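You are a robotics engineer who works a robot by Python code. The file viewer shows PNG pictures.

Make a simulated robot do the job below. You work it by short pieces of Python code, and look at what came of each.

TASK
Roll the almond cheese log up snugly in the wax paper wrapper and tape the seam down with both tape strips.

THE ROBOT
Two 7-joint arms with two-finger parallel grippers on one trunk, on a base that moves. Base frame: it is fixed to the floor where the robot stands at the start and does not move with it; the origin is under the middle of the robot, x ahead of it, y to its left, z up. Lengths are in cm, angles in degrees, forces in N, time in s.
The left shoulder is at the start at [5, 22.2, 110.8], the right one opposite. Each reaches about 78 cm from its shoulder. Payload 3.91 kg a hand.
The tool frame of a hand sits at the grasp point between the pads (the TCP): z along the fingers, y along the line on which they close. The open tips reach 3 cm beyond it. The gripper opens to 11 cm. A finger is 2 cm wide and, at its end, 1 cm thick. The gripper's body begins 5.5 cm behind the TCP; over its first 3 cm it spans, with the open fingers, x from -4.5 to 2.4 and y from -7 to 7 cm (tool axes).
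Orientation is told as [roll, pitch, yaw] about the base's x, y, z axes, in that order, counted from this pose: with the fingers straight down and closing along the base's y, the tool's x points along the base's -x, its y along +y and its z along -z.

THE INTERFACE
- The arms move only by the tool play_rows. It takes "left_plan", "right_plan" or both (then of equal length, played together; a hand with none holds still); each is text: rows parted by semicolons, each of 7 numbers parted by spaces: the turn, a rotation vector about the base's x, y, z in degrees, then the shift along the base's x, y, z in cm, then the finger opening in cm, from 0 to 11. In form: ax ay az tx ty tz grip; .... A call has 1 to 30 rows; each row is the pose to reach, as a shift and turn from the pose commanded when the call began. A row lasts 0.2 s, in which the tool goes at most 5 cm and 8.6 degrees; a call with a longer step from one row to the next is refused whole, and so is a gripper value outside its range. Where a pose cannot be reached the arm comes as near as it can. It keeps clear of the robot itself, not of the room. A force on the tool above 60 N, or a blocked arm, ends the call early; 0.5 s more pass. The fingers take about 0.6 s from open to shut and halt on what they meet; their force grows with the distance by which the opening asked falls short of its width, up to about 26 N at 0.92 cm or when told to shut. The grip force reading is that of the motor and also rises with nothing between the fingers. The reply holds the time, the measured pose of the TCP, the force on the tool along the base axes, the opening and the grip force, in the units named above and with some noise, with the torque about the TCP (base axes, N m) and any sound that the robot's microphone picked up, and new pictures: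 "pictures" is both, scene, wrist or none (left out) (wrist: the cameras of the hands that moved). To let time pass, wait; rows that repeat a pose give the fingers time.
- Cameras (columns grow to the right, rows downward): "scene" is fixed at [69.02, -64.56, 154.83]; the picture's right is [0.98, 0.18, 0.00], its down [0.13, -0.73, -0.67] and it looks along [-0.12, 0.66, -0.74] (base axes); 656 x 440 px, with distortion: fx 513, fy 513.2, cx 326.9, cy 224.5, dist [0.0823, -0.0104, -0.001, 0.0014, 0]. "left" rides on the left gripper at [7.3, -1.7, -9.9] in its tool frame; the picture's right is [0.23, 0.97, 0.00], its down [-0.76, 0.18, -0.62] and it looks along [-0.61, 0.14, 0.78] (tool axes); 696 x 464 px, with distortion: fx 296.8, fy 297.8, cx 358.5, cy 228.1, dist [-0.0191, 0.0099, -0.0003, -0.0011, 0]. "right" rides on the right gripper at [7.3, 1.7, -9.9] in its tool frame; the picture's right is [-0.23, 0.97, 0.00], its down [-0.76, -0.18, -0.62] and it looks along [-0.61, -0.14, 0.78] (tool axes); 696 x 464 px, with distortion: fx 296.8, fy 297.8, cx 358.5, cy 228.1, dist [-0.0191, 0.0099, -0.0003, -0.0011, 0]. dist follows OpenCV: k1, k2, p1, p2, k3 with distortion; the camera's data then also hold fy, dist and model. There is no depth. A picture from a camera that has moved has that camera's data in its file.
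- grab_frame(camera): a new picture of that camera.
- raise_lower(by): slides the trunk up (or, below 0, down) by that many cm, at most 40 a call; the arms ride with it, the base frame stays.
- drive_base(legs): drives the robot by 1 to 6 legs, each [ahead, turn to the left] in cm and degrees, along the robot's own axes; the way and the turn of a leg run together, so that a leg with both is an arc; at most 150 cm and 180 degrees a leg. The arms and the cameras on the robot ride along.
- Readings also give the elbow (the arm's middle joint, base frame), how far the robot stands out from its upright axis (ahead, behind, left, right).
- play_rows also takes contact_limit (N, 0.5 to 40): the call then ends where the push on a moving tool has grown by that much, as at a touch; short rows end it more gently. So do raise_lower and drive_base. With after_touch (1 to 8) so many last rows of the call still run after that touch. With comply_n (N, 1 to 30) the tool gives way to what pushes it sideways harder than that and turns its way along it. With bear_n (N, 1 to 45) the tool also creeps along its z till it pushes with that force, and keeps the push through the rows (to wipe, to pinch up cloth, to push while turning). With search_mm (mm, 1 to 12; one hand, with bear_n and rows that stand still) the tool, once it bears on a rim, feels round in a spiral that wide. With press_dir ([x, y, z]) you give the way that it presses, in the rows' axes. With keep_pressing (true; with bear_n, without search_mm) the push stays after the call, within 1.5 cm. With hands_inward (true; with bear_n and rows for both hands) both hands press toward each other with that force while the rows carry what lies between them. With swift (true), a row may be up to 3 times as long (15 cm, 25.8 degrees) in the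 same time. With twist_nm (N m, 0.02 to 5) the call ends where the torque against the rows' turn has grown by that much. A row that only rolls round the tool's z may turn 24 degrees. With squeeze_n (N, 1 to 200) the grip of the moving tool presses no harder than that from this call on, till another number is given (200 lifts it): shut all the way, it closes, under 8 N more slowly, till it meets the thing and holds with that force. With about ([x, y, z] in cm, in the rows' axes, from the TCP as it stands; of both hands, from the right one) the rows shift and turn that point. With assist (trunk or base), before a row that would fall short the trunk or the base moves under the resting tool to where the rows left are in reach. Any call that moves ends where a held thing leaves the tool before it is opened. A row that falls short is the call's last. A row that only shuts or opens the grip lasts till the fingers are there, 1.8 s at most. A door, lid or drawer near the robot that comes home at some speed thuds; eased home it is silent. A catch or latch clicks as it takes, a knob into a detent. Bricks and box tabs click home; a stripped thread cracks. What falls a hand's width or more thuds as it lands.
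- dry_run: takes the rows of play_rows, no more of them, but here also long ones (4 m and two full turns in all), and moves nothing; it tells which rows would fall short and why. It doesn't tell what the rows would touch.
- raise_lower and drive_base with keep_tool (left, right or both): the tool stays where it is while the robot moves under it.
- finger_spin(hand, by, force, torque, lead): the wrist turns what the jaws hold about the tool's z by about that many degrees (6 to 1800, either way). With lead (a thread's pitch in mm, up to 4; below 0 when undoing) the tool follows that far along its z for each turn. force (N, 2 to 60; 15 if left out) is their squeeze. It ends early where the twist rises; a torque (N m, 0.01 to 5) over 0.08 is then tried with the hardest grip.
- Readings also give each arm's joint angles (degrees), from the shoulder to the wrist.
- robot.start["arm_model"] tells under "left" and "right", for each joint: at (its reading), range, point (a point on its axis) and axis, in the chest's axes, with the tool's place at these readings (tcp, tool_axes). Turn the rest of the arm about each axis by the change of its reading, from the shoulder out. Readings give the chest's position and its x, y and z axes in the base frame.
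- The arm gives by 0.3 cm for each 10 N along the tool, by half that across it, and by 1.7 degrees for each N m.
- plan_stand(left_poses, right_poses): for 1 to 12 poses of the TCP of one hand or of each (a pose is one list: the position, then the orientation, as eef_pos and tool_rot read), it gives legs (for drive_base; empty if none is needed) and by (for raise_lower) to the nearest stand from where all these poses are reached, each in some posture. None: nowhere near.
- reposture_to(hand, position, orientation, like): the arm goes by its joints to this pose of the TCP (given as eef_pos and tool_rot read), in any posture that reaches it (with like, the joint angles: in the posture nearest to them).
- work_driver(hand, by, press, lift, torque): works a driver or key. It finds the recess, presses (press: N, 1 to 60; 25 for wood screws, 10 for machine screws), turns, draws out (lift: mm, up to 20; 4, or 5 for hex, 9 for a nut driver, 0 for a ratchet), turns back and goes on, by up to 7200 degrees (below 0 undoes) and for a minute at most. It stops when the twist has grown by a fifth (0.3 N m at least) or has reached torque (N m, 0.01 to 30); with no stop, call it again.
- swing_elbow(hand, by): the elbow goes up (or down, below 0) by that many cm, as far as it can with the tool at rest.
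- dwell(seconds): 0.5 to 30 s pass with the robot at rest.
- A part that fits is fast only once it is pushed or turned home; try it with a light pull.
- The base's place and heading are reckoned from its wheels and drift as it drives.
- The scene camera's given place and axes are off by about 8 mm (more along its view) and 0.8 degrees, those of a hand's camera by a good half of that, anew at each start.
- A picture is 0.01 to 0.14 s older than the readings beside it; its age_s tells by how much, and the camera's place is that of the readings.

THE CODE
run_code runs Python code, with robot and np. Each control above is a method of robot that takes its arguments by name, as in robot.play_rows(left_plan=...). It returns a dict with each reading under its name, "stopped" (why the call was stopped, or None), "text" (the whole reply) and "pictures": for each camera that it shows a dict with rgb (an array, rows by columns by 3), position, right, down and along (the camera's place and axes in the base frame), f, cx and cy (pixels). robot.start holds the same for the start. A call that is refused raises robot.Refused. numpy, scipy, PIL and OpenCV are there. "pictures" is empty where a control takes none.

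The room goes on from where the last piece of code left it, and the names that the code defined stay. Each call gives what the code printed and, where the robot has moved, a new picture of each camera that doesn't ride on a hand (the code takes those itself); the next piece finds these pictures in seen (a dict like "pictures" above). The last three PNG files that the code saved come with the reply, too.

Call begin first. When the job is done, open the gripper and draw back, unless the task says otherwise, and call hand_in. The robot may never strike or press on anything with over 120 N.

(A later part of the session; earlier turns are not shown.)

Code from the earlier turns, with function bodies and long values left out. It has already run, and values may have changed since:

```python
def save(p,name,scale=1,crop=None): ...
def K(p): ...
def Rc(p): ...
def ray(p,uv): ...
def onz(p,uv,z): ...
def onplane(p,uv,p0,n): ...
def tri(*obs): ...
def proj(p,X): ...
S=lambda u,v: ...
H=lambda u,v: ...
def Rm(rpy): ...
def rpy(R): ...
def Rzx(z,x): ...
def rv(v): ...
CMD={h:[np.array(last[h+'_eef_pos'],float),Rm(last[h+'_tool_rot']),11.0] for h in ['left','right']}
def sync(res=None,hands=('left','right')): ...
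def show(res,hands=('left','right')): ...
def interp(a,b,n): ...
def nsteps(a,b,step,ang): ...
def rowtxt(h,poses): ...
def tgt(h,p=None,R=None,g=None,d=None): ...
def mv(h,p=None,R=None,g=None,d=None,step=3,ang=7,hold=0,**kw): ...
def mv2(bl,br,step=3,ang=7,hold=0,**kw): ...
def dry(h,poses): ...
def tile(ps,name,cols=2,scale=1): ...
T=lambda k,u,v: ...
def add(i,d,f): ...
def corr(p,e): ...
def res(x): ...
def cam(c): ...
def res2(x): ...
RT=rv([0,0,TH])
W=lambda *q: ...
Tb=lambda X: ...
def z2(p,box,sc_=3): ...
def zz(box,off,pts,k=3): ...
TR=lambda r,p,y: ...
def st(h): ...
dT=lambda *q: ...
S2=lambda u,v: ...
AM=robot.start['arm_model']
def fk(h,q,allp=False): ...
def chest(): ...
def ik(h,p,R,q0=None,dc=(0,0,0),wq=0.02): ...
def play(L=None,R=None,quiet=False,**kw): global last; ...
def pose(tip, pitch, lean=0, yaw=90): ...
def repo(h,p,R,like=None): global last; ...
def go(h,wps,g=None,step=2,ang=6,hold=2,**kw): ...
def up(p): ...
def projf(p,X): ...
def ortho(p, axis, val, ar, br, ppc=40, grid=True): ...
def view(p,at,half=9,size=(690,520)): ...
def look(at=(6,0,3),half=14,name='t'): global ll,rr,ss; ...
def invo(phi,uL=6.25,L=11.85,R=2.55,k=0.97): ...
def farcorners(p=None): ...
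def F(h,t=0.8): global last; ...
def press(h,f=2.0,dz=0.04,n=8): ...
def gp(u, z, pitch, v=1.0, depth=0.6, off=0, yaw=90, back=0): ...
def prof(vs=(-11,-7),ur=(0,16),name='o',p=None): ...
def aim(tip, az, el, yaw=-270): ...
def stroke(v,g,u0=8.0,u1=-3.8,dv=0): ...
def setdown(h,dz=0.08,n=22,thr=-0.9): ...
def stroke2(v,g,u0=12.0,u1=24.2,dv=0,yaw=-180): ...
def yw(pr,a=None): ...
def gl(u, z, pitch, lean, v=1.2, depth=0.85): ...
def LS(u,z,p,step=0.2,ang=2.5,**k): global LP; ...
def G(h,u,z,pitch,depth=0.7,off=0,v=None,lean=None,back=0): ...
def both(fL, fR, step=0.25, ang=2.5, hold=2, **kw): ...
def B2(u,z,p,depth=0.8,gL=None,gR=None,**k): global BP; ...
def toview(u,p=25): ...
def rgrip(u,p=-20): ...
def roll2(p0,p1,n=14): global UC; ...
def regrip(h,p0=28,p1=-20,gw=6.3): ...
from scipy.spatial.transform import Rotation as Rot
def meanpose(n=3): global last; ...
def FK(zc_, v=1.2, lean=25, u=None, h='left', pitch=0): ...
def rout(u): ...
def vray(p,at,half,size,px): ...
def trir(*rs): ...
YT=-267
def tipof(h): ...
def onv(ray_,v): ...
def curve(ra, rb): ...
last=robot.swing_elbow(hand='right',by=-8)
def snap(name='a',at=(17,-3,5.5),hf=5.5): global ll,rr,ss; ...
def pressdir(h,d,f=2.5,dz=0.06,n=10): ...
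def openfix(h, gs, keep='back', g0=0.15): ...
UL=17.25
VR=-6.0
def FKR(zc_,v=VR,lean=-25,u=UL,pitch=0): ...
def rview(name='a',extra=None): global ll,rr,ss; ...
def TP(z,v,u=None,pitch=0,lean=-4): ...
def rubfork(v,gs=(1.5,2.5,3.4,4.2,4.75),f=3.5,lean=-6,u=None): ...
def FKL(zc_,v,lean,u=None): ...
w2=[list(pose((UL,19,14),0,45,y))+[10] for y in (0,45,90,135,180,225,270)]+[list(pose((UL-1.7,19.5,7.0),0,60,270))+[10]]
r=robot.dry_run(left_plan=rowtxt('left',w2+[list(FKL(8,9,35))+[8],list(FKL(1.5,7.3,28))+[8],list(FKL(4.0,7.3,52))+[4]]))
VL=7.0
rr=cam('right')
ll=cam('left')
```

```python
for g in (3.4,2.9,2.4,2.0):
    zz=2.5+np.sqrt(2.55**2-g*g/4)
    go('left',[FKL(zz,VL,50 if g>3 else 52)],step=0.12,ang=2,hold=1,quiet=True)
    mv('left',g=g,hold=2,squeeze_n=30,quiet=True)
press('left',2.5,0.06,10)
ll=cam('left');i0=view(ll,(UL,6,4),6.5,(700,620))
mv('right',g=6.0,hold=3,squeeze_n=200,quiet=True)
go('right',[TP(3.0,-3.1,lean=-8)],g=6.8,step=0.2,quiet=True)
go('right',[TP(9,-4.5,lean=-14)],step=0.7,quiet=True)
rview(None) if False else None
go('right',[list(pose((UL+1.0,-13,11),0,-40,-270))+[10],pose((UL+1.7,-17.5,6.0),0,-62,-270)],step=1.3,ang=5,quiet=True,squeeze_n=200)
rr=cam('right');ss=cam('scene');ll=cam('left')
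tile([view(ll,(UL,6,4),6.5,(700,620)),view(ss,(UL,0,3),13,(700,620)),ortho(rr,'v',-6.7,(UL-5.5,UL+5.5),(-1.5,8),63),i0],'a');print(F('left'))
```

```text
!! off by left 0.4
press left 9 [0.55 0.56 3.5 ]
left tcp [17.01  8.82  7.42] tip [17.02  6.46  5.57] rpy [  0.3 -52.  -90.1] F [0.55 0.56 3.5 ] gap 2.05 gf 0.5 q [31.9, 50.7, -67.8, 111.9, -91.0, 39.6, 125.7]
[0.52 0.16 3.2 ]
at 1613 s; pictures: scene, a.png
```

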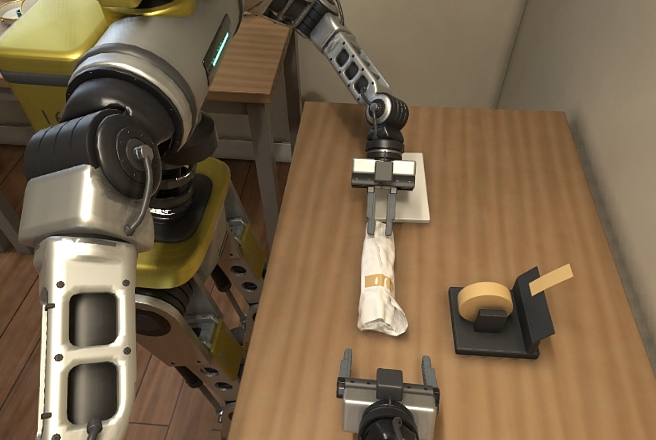

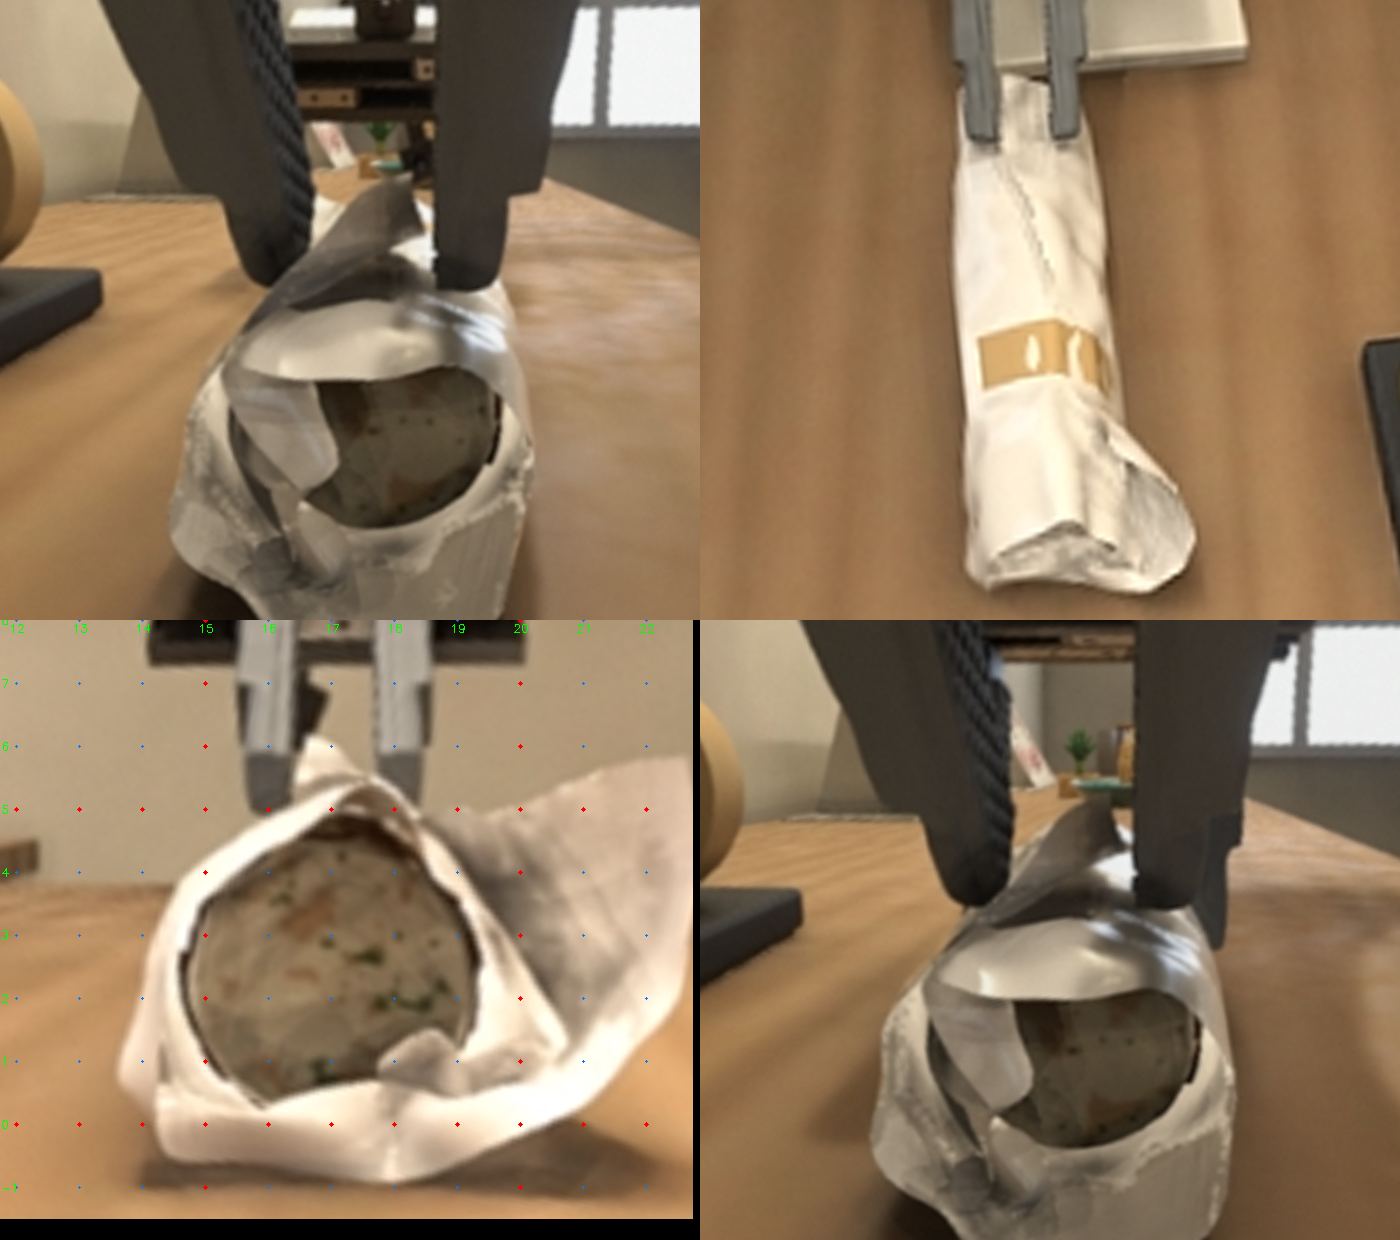

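```python
UL=17.15
go('right',[list(pose((UL+1.5,-13,11),0,-40,-270))+[10],list(FKR(8.0,v=VR-2.0,u=UL+1.6))+[10]],step=1.3,ang=5,quiet=True)
go('right',[FKR(1.4,u=UL+1.6)],step=0.6,quiet=True)
go('right',[list(FKR(1.4,u=UL))+[5.7]],step=0.1,hold=2,quiet=True,squeeze_n=200)
mv('right',g=0,hold=6,squeeze_n=6)
t=tipof('left');print(t)
p0=CMD['left'][0].copy();R0=CMD['left'][1]
# front tine: inner corner goes from +1.0 to -0.35 of the axis
go('left',[(p0+dT(-0.5,0,0.16),R0),(p0+dT(-1.0,0,0.23),R0),(p0+dT(-1.35,0,0.23),R0)],step=0.08)
press('left',2.5,0.05,8)
rr=cam('right');ss=cam('scene');ll=cam('left')
tile([view(ll,(UL,6,4),6.5,(700,620)),view(rr,(UL,-5,4),6.5,(700,620))],'a')
```

```text
right tcp [17.03 -6.51  4.56] tip [17.04 -5.23  1.85] rpy [ -0.5 -25.2  90.4] F [0.51 0.06 0.5 ] gap 5.18 gf 6.2 q [40.8, 46.9, -74.8, 115.1, -117.6, 60.9, 151.9]
[17.1   6.45  5.19]
left tcp [15.62  8.93  7.44] tip [13.27  7.35  6.45] rpy [  0.5 -52.  -90.3] F [-0.07  0.41  0.8 ] gap 1.95 gf 0.4 q [30.7, 52.2, -68.3, 114.8, -93.3, 38.4, 127.8]
press left 4 [-0.14  0.71  3.3 ]
left tcp [15.73  8.85  7.42] tip [13.39  7.27  6.43] rpy [  0.5 -52.1 -90.3] F [-0.14  0.71  3.3 ] gap 1.95 gf 0.1 q [30.6, 52.1, -68.3, 114.5, -93.2, 38.3, 127.4]
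at 1635 s; pictures: scene, a.png
```

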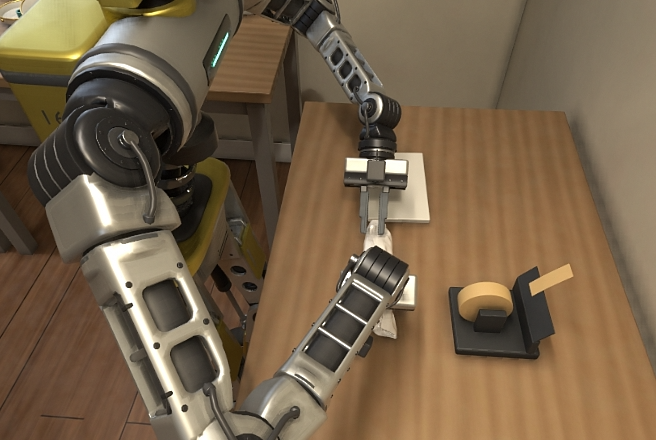

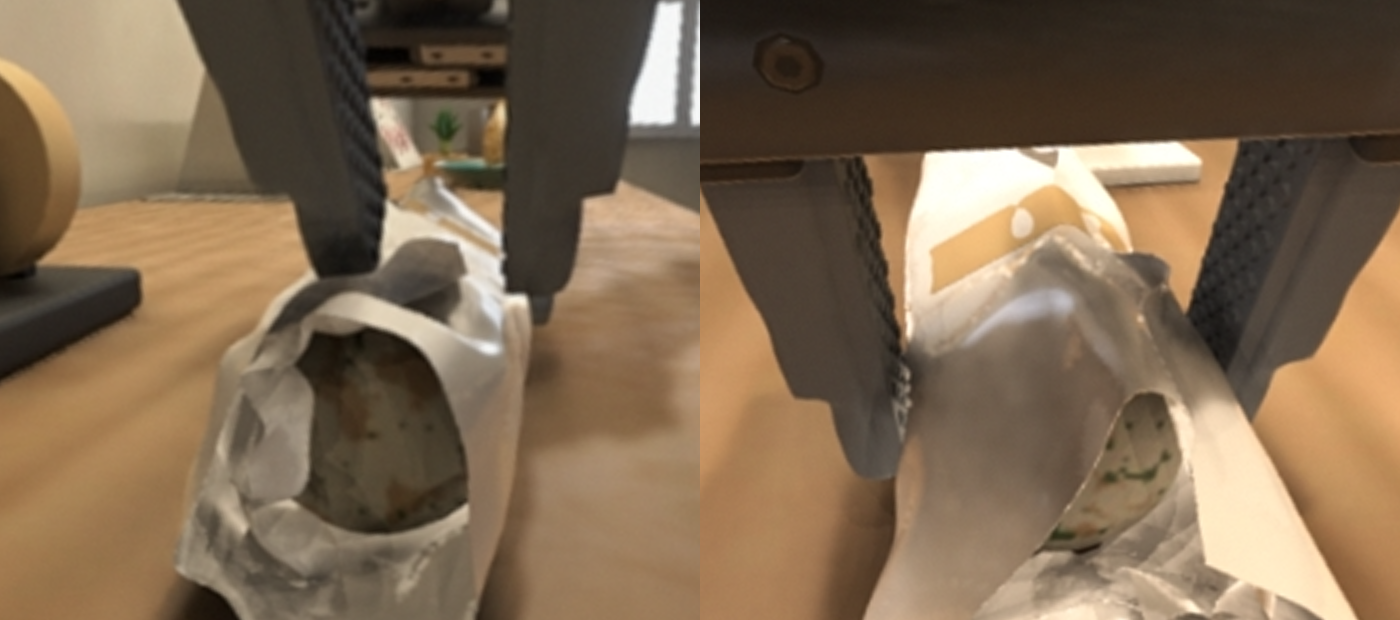

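```python
R0=np.diag([-1.,1.,-1.])
st('left');st('right')
for h in CMD: print(h,np.degrees(np.linalg.norm(Rot.from_matrix(CMD[h][1]@Rm(last[h+'_tool_rot']).T).as_rotvec())),CMD[h][0]-np.array(last[h+'_eef_pos']))
print(np.round(FKR(1.4,u=UL)[1]-CMD['right'][1],3))
```

```text
left tcp [15.73  8.85  7.42] tip [15.75  6.48  5.58] rpy [  0.5 -52.1 -90.3] F [-0.14  0.71  3.3 ] gap 1.95 gf 0.1 q [30.6, 52.1, -68.3, 114.5, -93.2, 38.3, 127.4]
right tcp [17.01 -6.5   4.56] tip [17.03 -5.23  1.85] rpy [ -0.6 -25.2  90.5] F [-0.18  0.22 -0.6 ] gap 5.18 gf 6.5 q [40.9, 46.9, -74.9, 115.1, -117.5, 60.9, 151.7]
left 0.3357116213484437 [ 0.02 -0.04 -0.35]
right 0.6273305828961606 [0.14 0.06 0.08]
[[0. 0. 0.]
 [0. 0. 0.]
 [0. 0. 0.]]
at 1635 s; pictures: none, as the robot has not moved
```

```python
mv('right',g=5.8,hold=3,squeeze_n=200,quiet=True)
go('right',[FKR(3.0,u=UL)],g=6.4,step=0.2,quiet=True)
go('right',[FKR(8.5,v=VR-2.2,u=UL)],step=0.6,quiet=True)
rr=cam('right');ss=cam('scene');ll=cam('left')
tile([view(rr,(UL,-3,4),8,(700,620)),view(ss,(UL,0,3),13,(700,620))],'a');print(F('left'))
V2=4.1
for ln,yy in [(-8,-265),(-12,-265),(-16,-265),(-20,-265)]:
    print(ln,[ (np.round(q[4:]).astype(int).tolist(),round(e,2)) for q,e,_ in [ik('right',*pose((u_,V2,z_),p_,ln,yy),[40,25,-65,115,-125,100,160]) for u_,z_,p_ in [(13.5,9,0),(15.5,9,0),(18,7.5,8),(19.5,5,28),(17.1,5,0),(17.1,2,0)]]])
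print(AM['right']['range'])
```

```text
[0.9  1.13 2.1 ]
-8 [([-130, 105, 169], np.float64(0.0)), ([-129, 103, 166], np.float64(0.0)), ([-122, 102, 159], np.float64(0.0)), ([-110, 105, 146], np.float64(0.0)), ([-132, 97, 161], np.float64(0.0)), ([-135, 93, 159], np.float64(0.0))]
-12 [([-130, 101, 167], np.float64(0.0)), ([-129, 100, 165], np.float64(0.0)), ([-121, 98, 158], np.float64(0.0)), ([-108, 103, 145], np.float64(0.0)), ([-132, 93, 160], np.float64(0.0)), ([-134, 89, 158], np.float64(0.0))]
-16 [([-130, 97, 166], np.float64(0.0)), ([-128, 96, 163], np.float64(0.0)), ([-120, 95, 156], np.float64(0.0)), ([-107, 101, 145], np.float64(0.0)), ([-131, 89, 158], np.float64(0.0)), ([-133, 85, 156], np.float64(0.0))]
-20 [([-129, 92, 164], np.float64(0.0)), ([-128, 92, 161], np.float64(0.0)), ([-119, 92, 154], np.float64(0.0)), ([-106, 98, 144], np.float64(0.0)), ([-130, 85, 156], np.float64(0.0)), ([-132, 81, 153], np.float64(0.0))]
[[-66.0, 170.0], [-23.0, 147.0], [-147.0, 147.0], [2.0, 144.0], [-164.0, 164.0], [-115.0, 115.0], [-172.0, 172.0]]
at 1642 s; pictures: scene, a.png
```

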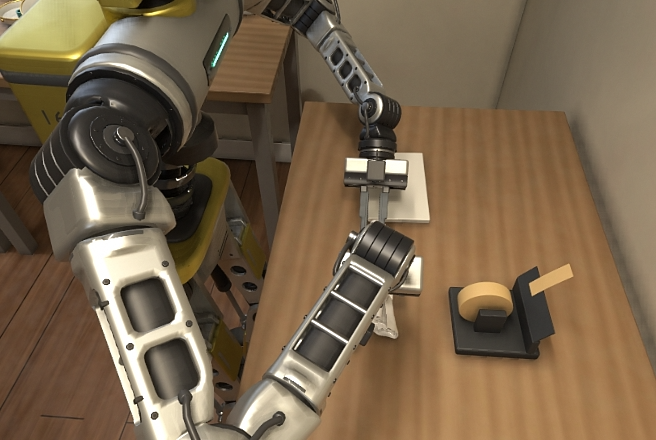

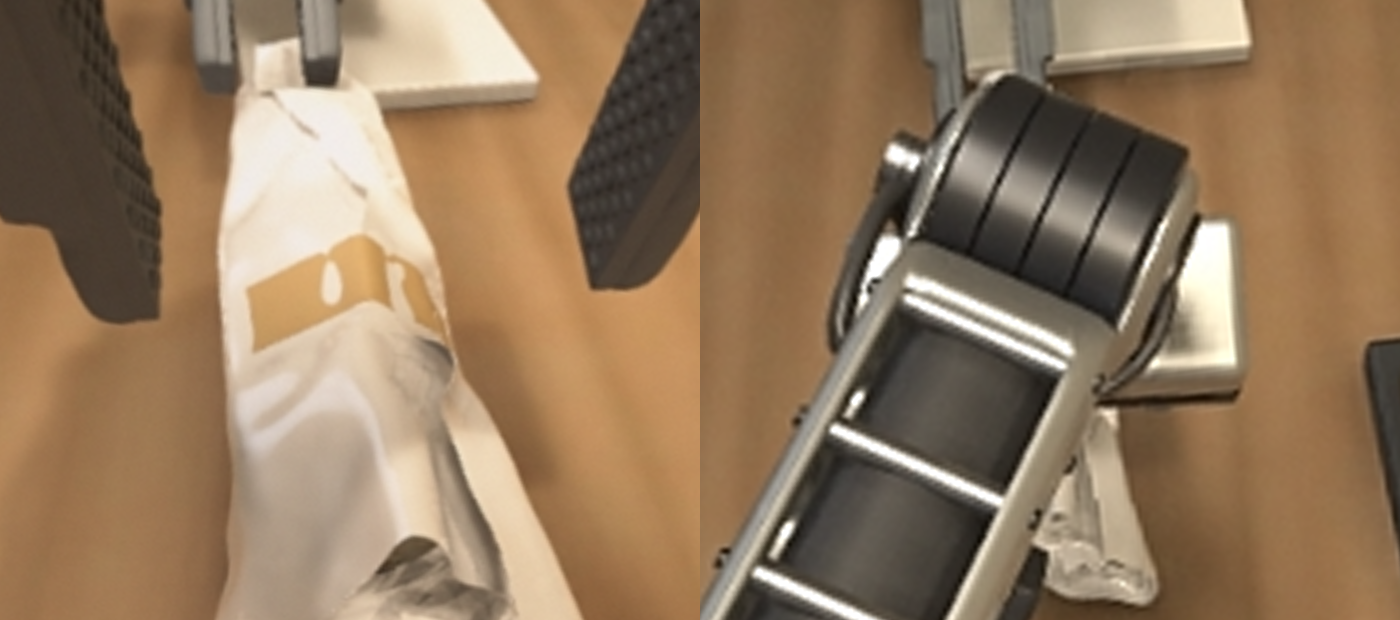

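```python
LT=-12
w=[list(pose((20,-10,17),0,-20,-270))+[3.4],list(pose((36,-6,18),-5,LT,YT))+[3.4],list(pose((44.4,-3.55,15),0,LT,YT))+[3.4]]
dry('right',w+[list(pose((44.4,-3.5,11.25),0,LT,YT))+[3.4]])
go('right',w,step=1.8,ang=4,squeeze_n=200)
r1=cam('right')
go('right',[pose((44.4,-3.5,11.25),0,LT,YT)],step=0.5)
rr=cam('right')
tile([view(r1,(44,-3.6,10.5),6,(700,620)),view(rr,(44,-3.6,10.5),6,(700,620))],'a')
```

```text
every row is in reach
right tcp [44.37 -4.14 18.04] tip [44.38 -3.52 15.1 ] rpy [ -1.  -11.8  93.5] F [ 0.23 -0.82 -0.1 ] gap 3.36 gf 0.0 q [77.3, 6.2, -69.8, 39.3, -102.3, 85.5, 116.6]
right tcp [44.35 -4.08 14.29] tip [44.36 -3.47 11.35] rpy [ -0.9 -11.7  93.4] F [-1.05 -0.51  0.  ] gap 3.36 gf 0.1 q [74.4, 4.6, -70.8, 35.4, -103.1, 81.5, 114.0]
at 1649 s; pictures: scene, a.png
```

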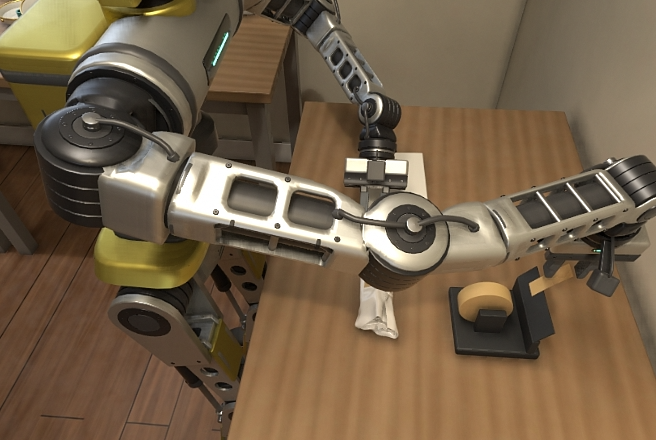

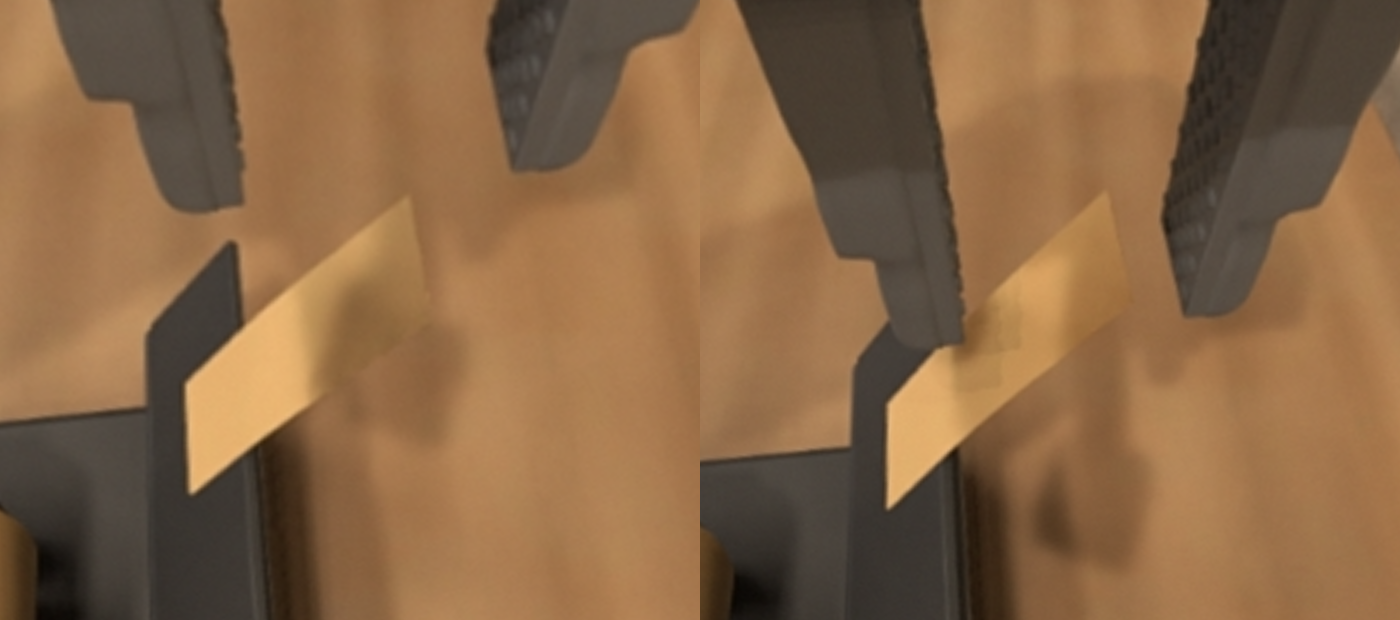

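```python
go('right',[pose((44.4,-3.5,11.1),0,LT,YT)],step=0.2,quiet=True)
go('right',[list(pose((44.2,-3.5,11.1),0,LT,YT))+[2.0],list(pose((43.95,-3.52,11.25),0,LT,YT))+[0.9]],step=0.07,hold=2,squeeze_n=200,quiet=True)
go('right',[list(pose((43.75,-3.55,11.35),0,LT,YT))+[0]],step=0.1,hold=6,squeeze_n=18)
r0=cam('right')
w=[pose((42.2+3.95*np.cos(np.radians(a)),-3.7,8.15+3.95*np.sin(np.radians(a))),p,LT,YT) for a,p in [(80,-3),(95,-12),(108,-22),(120,-30)]]
go('right',w,step=0.3,ang=3,quiet=True)
go('right',[pose((39.0,-3.8,11.9),-30,LT,YT),pose((38.1,-3.85,12.4),-30,LT,YT)],step=0.12);print(F('right'))
r1=cam('right')
go('right',[pose((37.9,-3.6,14.5),-30,LT,YT)],step=0.2,quiet=True)
r2=cam('right')
tile([view(r0,(43.5,-3.6,10.5),5,(600,620)),view(r1,(40,-3.8,9.5),5.5,(600,620)),view(r2,(39.5,-3.8,11),5.5,(600,620))],'a',cols=3)
```

```text
right tcp [43.68 -4.14 14.29] tip [43.69 -3.53 11.35] rpy [ -0.9 -11.7  93.4] F [0.52 0.26 1.  ] gap 0.16 gf 15.7 q [73.7, 6.8, -71.0, 40.3, -103.3, 81.9, 116.7]
right tcp [36.5  -4.54 14.93] tip [37.99 -3.91 12.4 ] rpy [-31.5  -8.9  99. ] F [ 0.85 -0.58 -0.4 ] gap 0.16 gf 15.9 q [63.4, 31.9, -77.4, 98.7, -134.7, 67.2, 151.7]
[-0.44 -0.46  0.9 ]
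at 1667 s; pictures: scene, a.png
```

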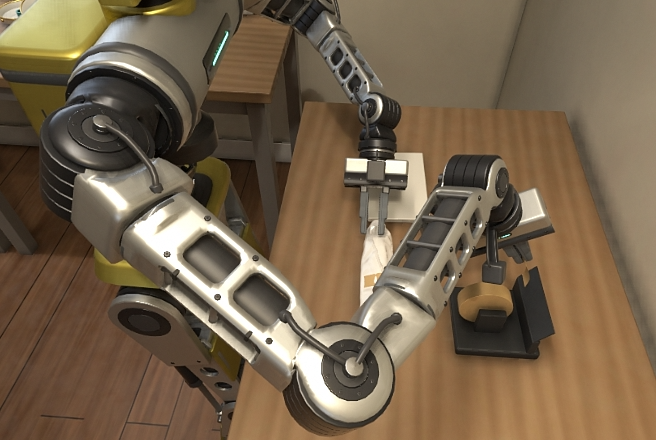

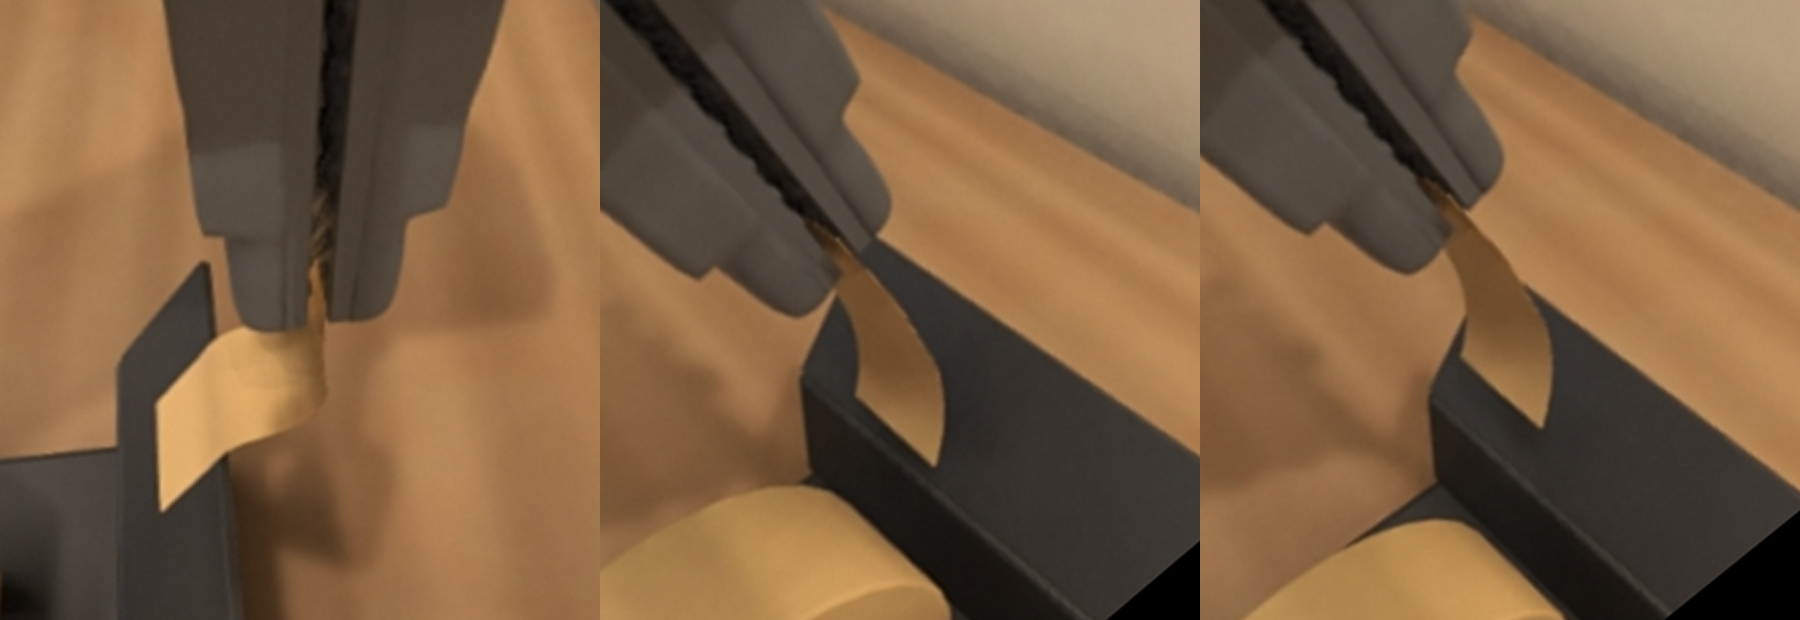

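```python
V2=3.9;Y2=-266
w=[pose((37,-3.5,18.5),-18,LT,YT),pose((24,-3,16),-3,-18,Y2),pose((14,-2,14),0,-22,-264),pose((12.8,0.5,10.5),0,-16,-264),pose((13.0,V2-0.6,9.6),0,LT,Y2)]
r=robot.dry_run(right_plan=rowtxt('right',[list(x)+[0] for x in w+[pose((15.5,V2,8.9),0,LT,Y2),pose((19,V2,5.5),25,LT,Y2),pose((17.1,V2,2),0,LT,Y2)]]));print(r['text'])
if 'every row' in r['text']:
    go('right',w,step=1.2,ang=4)
    at=(15,V2,6)
    rr=cam('right');ss=cam('scene');ll=cam('left')
    tile([view(rr,at,6,(700,620)),view(ll,at,6,(700,620))],'a');print(F('left'))
```

```text
every row is in reach
right tcp [12.93  2.61 12.45] tip [12.95  3.23  9.52] rpy [ -1.3 -11.9  94.4] F [ 0.   0.  -0.4] gap 0.16 gf 15.6 q [44.7, 21.7, -71.1, 122.4, -126.8, 97.7, 172.4]
[-0.58  0.25  2.2 ]
at 1677 s; pictures: scene, a.png
```

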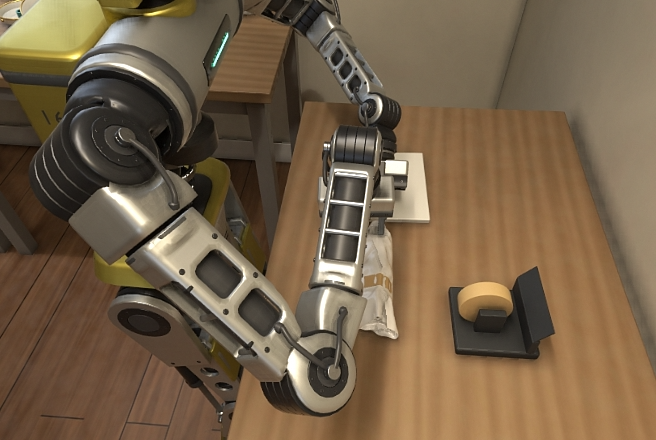

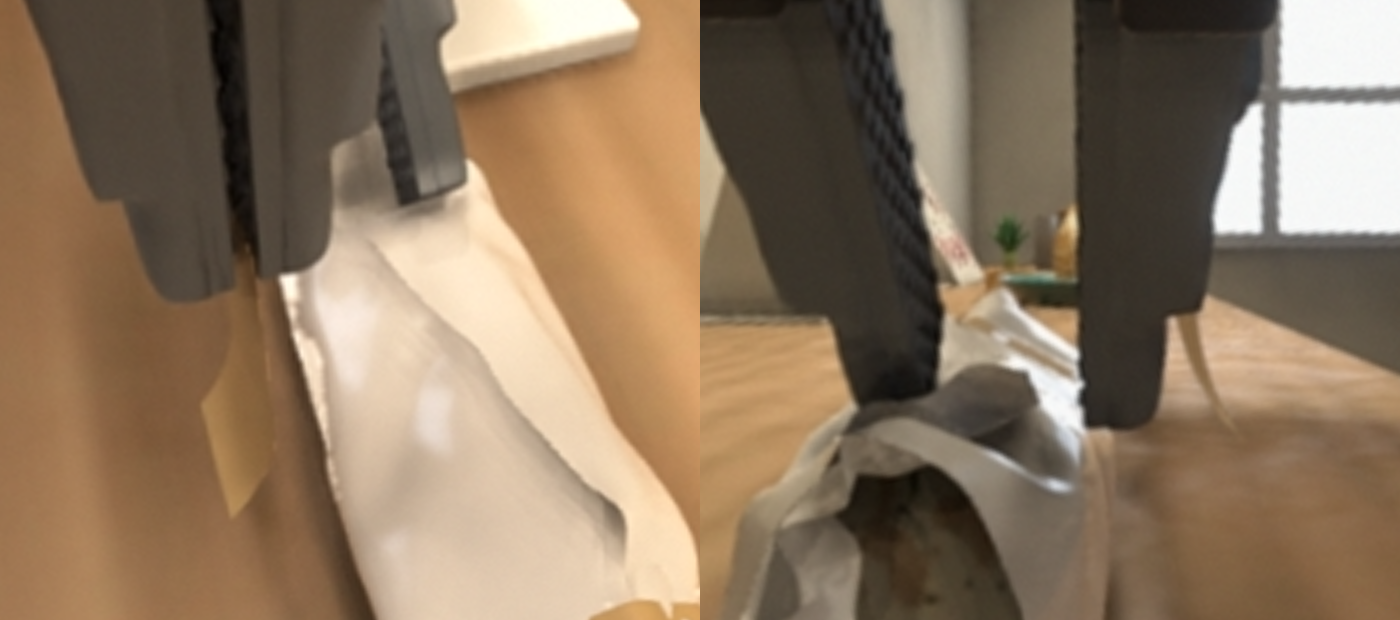

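```python
print('endL',trir(vray(rr,at,6,(700,620),(201,405)),vray(ll,at,6,(700,620),(542,438))))
for vv in (4.0,4.3,4.6):print(vv,onv(vray(rr,at,6,(700,620),(201,405)),vv),onv(vray(rr,at,6,(700,620),(233,518)),vv-2.4))
def oncyl(ray_,r,uc=UL,zc=2.55):
    o,d=ray_;o=Tb(o);d=RT.T@d;a=d[0]**2+d[2]**2;b=(o[0]-uc)*d[0]+(o[2]-zc)*d[2];c=(o[0]-uc)**2+(o[2]-zc)**2-r*r
    if b*b-a*c<0:return None
    X=o+d*(-b-np.sqrt(b*b-a*c))/a;return np.round(X,2),round(np.degrees(np.arctan2(X[2]-zc,X[0]-uc)))
for px in [(368,237),(420,290),(475,345),(510,400),(570,465),(622,510)]:
    print(px,oncyl(vray(rr,at,6,(700,620),px),2.75),oncyl(vray(rr,at,6,(700,620),px),3.0))
print('left tine',onv(vray(rr,at,6,(700,620),(420,204)),7.0))
```

```text
endL (array([11.97,  4.13,  3.84]), np.float64(0.23))
4.0 [12.19  4.    3.99] [12.28  1.6   4.07]
4.3 [12.2   4.3   3.51] [12.29  1.9   3.45]
4.6 [12.2   4.6   3.03] [12.3   2.2   2.84]
(368, 237) (array([16.01,  6.16,  5.05]), 115) (array([15.94,  5.96,  5.3 ]), 114)
(420, 290) (array([16.52,  4.54,  5.23]), 103) (array([16.45,  4.37,  5.47]), 104)
(475, 345) (array([17.04,  3.06,  5.3 ]), 92) (array([16.96,  2.91,  5.54]), 94)
(510, 400) (array([17.22,  1.84,  5.3 ]), 88) (array([17.14,  1.7 ,  5.55]), 90)
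(570, 465) (array([17.74,  0.45,  5.24]), 78) (array([17.64,  0.32,  5.51]), 81)
(622, 510) (array([18.29, -0.45,  5.05]), 66) (array([18.16, -0.57,  5.38]), 70)
left tine [17.35  7.    4.7 ]
at 1677 s; pictures: none, as the robot has not moved
```

```python
V2=4.15
go('right',[pose((13.6,V2,8.6),0,LT,Y2),pose((15.3,V2,8.55),0,LT,Y2)],step=0.2)
def snap2(hf=5,at=(17,V2,5)):
    global rr,ll
    rr=cam('right');ll=cam('left');return [view(rr,at,hf,(700,620)),view(ll,at,hf,(700,620))]
i1=snap2()
go('right',[pose((16.9,V2,8.1),3,LT,Y2),pose((18.2,V2,7.0),12,LT,Y2)],step=0.15,ang=2);print(F('right'),F('left'))
i2=snap2()
tile(i1+i2,'a')
```

```text
right tcp [15.32  3.5  11.46] tip [15.34  4.12  8.53] rpy [ -1.2 -12.   94.3] F [-1.1   0.09 -0.6 ] gap 0.16 gf 15.6 q [45.5, 19.9, -70.9, 116.2, -126.9, 95.3, 168.7]
right tcp [18.68  3.58  9.89] tip [18.1   4.2   7.01] rpy [ 10.8 -12.5  91.8] F [-0.44 -0.46  0.  ] gap 0.16 gf 15.3 q [47.0, 17.0, -66.6, 99.7, -114.9, 95.0, 158.5]
[0.02 0.2  0.3 ] [ 0.45 -0.64  0.4 ]
at 1689 s; pictures: scene, a.png
```

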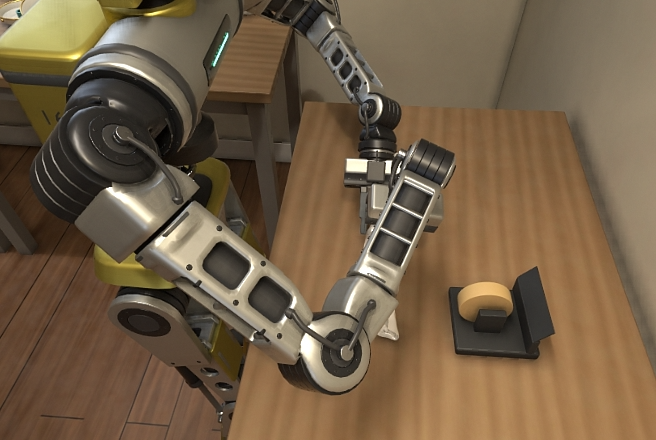

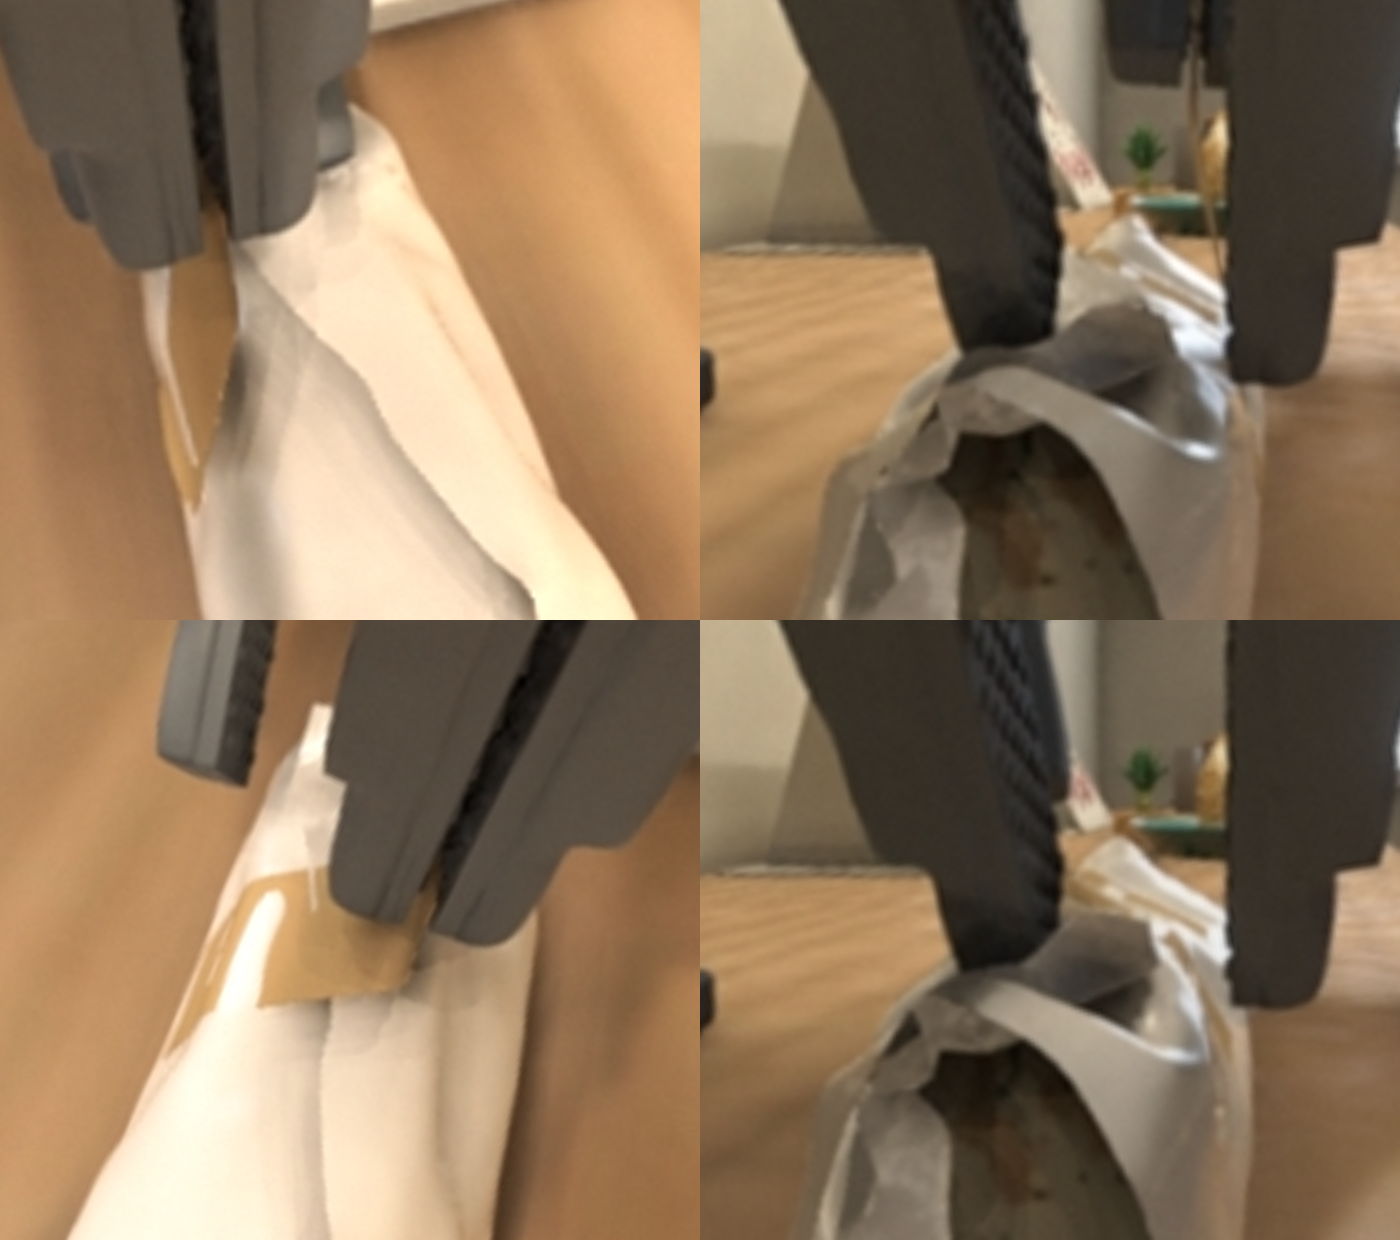

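```python
print(V2,LT,Y2,UL)
print(tipof('right'),tipof('left'))
snap2()
```

```text
4.15 -12 -266 17.15
[18.2   4.15  7.  ] [15.75  6.45  5.22]
at 1689 s; pictures: none, as the robot has not moved
```

```python
ims=snap2()
ss=cam('scene')
from PIL import Image
tile(ims+[view(ss,(UL,0,4),12,(700,620)),view(rr,(17,2,4),10,(700,620))],'a')
st('right');st('left')
```

```text
right tcp [18.66  3.59  9.89] tip [18.08  4.21  7.01] rpy [ 10.8 -12.5  91.8] F [-0.5   0.04  0.6 ] gap 0.16 gf 15.8 q [47.0, 16.9, -66.6, 99.7, -115.0, 95.0, 158.5]
left tcp [15.73  8.79  7.25] tip [15.75  6.43  5.4 ] rpy [  0.5 -51.9 -90.2] F [ 0.45 -0.64  0.4 ] gap 1.95 gf 0.2 q [30.7, 51.9, -68.4, 114.4, -93.5, 38.3, 127.6]
at 1689 s; pictures: a.png
```

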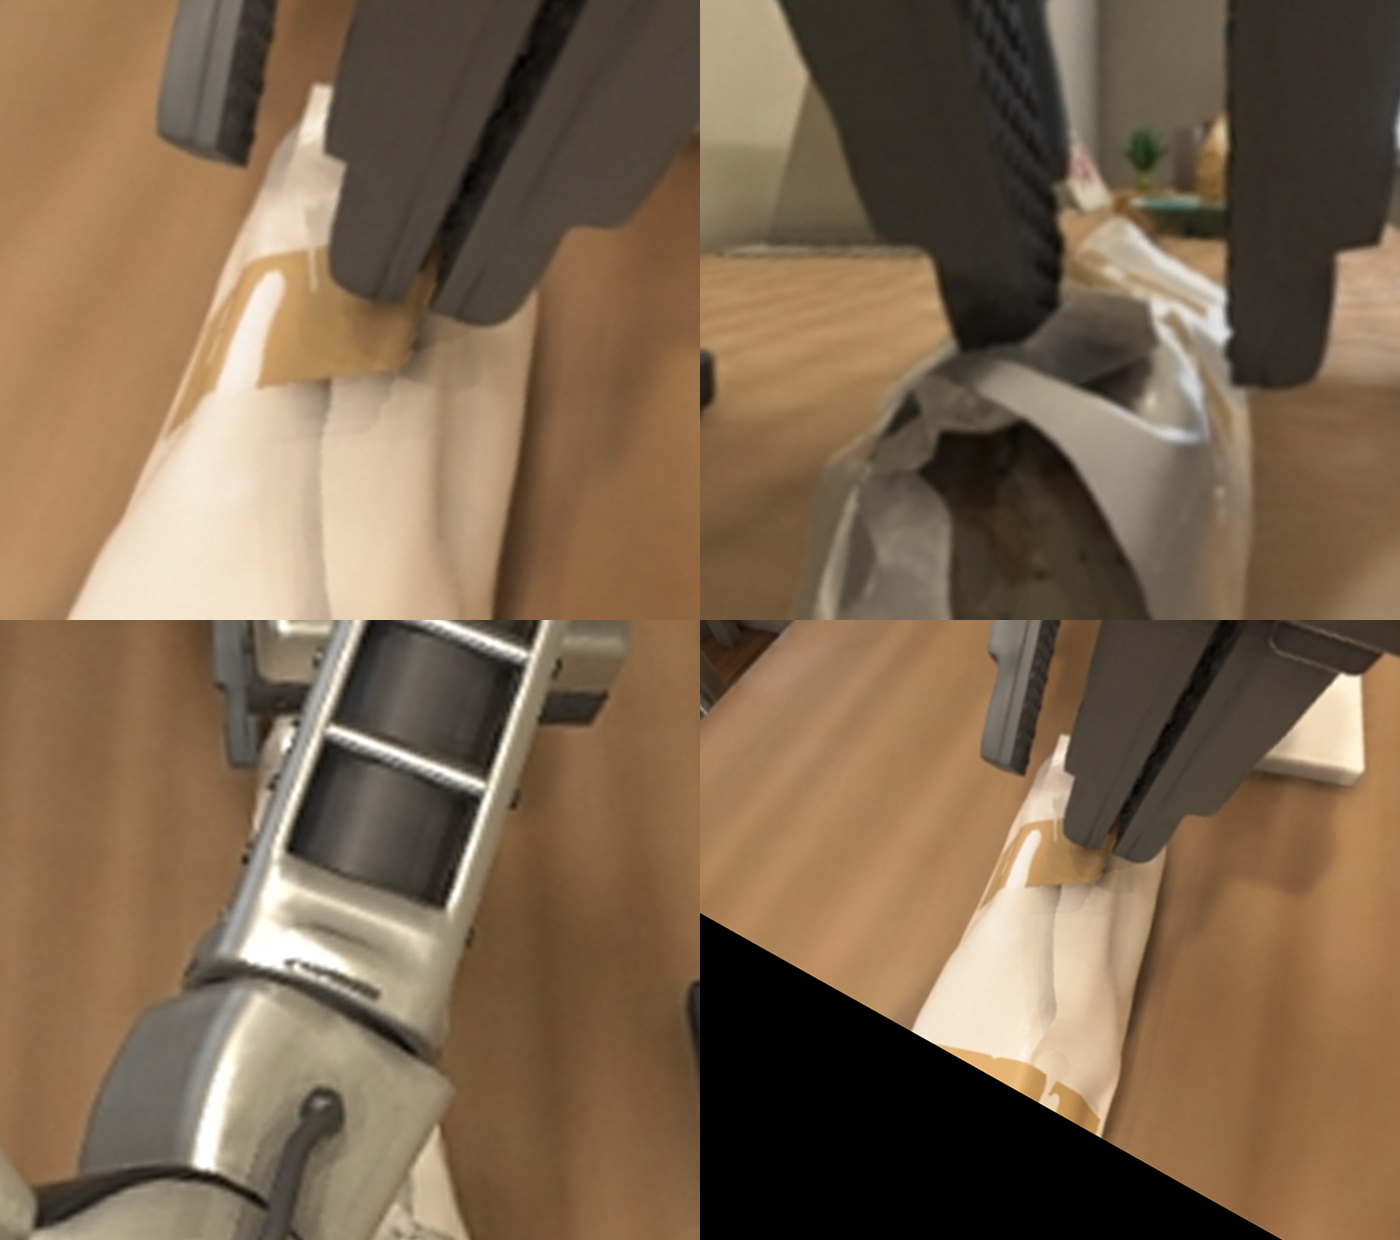

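```python
press('left',2.0,0.05,6)
a=snap2()
go('right',[pose((18.55,V2,6.55),17,LT,Y2),pose((18.8,V2,6.05),22,LT,Y2)],step=0.15,ang=1.5,hold=2)
b=snap2()
tile(a+b,'a');st('left')
```

```text
press left 2 [0.81 0.13 3.2 ]
left tcp [15.66  8.67  7.1 ] tip [15.68  6.3   5.26] rpy [  0.6 -52.1 -90.3] F [0.81 0.13 3.2 ] gap 1.97 gf 0.1 q [30.4, 52.0, -68.4, 114.4, -93.4, 38.1, 127.3]
right tcp [19.76  3.57  8.73] tip [18.67  4.18  6.  ] rpy [ 21.4 -12.5  89.5] F [-1.23  0.91 -0.3 ] gap 0.16 gf 15.9 q [47.8, 13.5, -64.7, 87.5, -107.0, 97.5, 152.6]
left tcp [15.66  8.66  7.08] tip [15.68  6.29  5.24] rpy [  0.6 -52.1 -90.2] F [ 0.77 -0.37  2.6 ] gap 1.95 gf 0.4 q [30.4, 52.0, -68.4, 114.4, -93.4, 38.1, 127.3]
at 1695 s; pictures: scene, a.png
```

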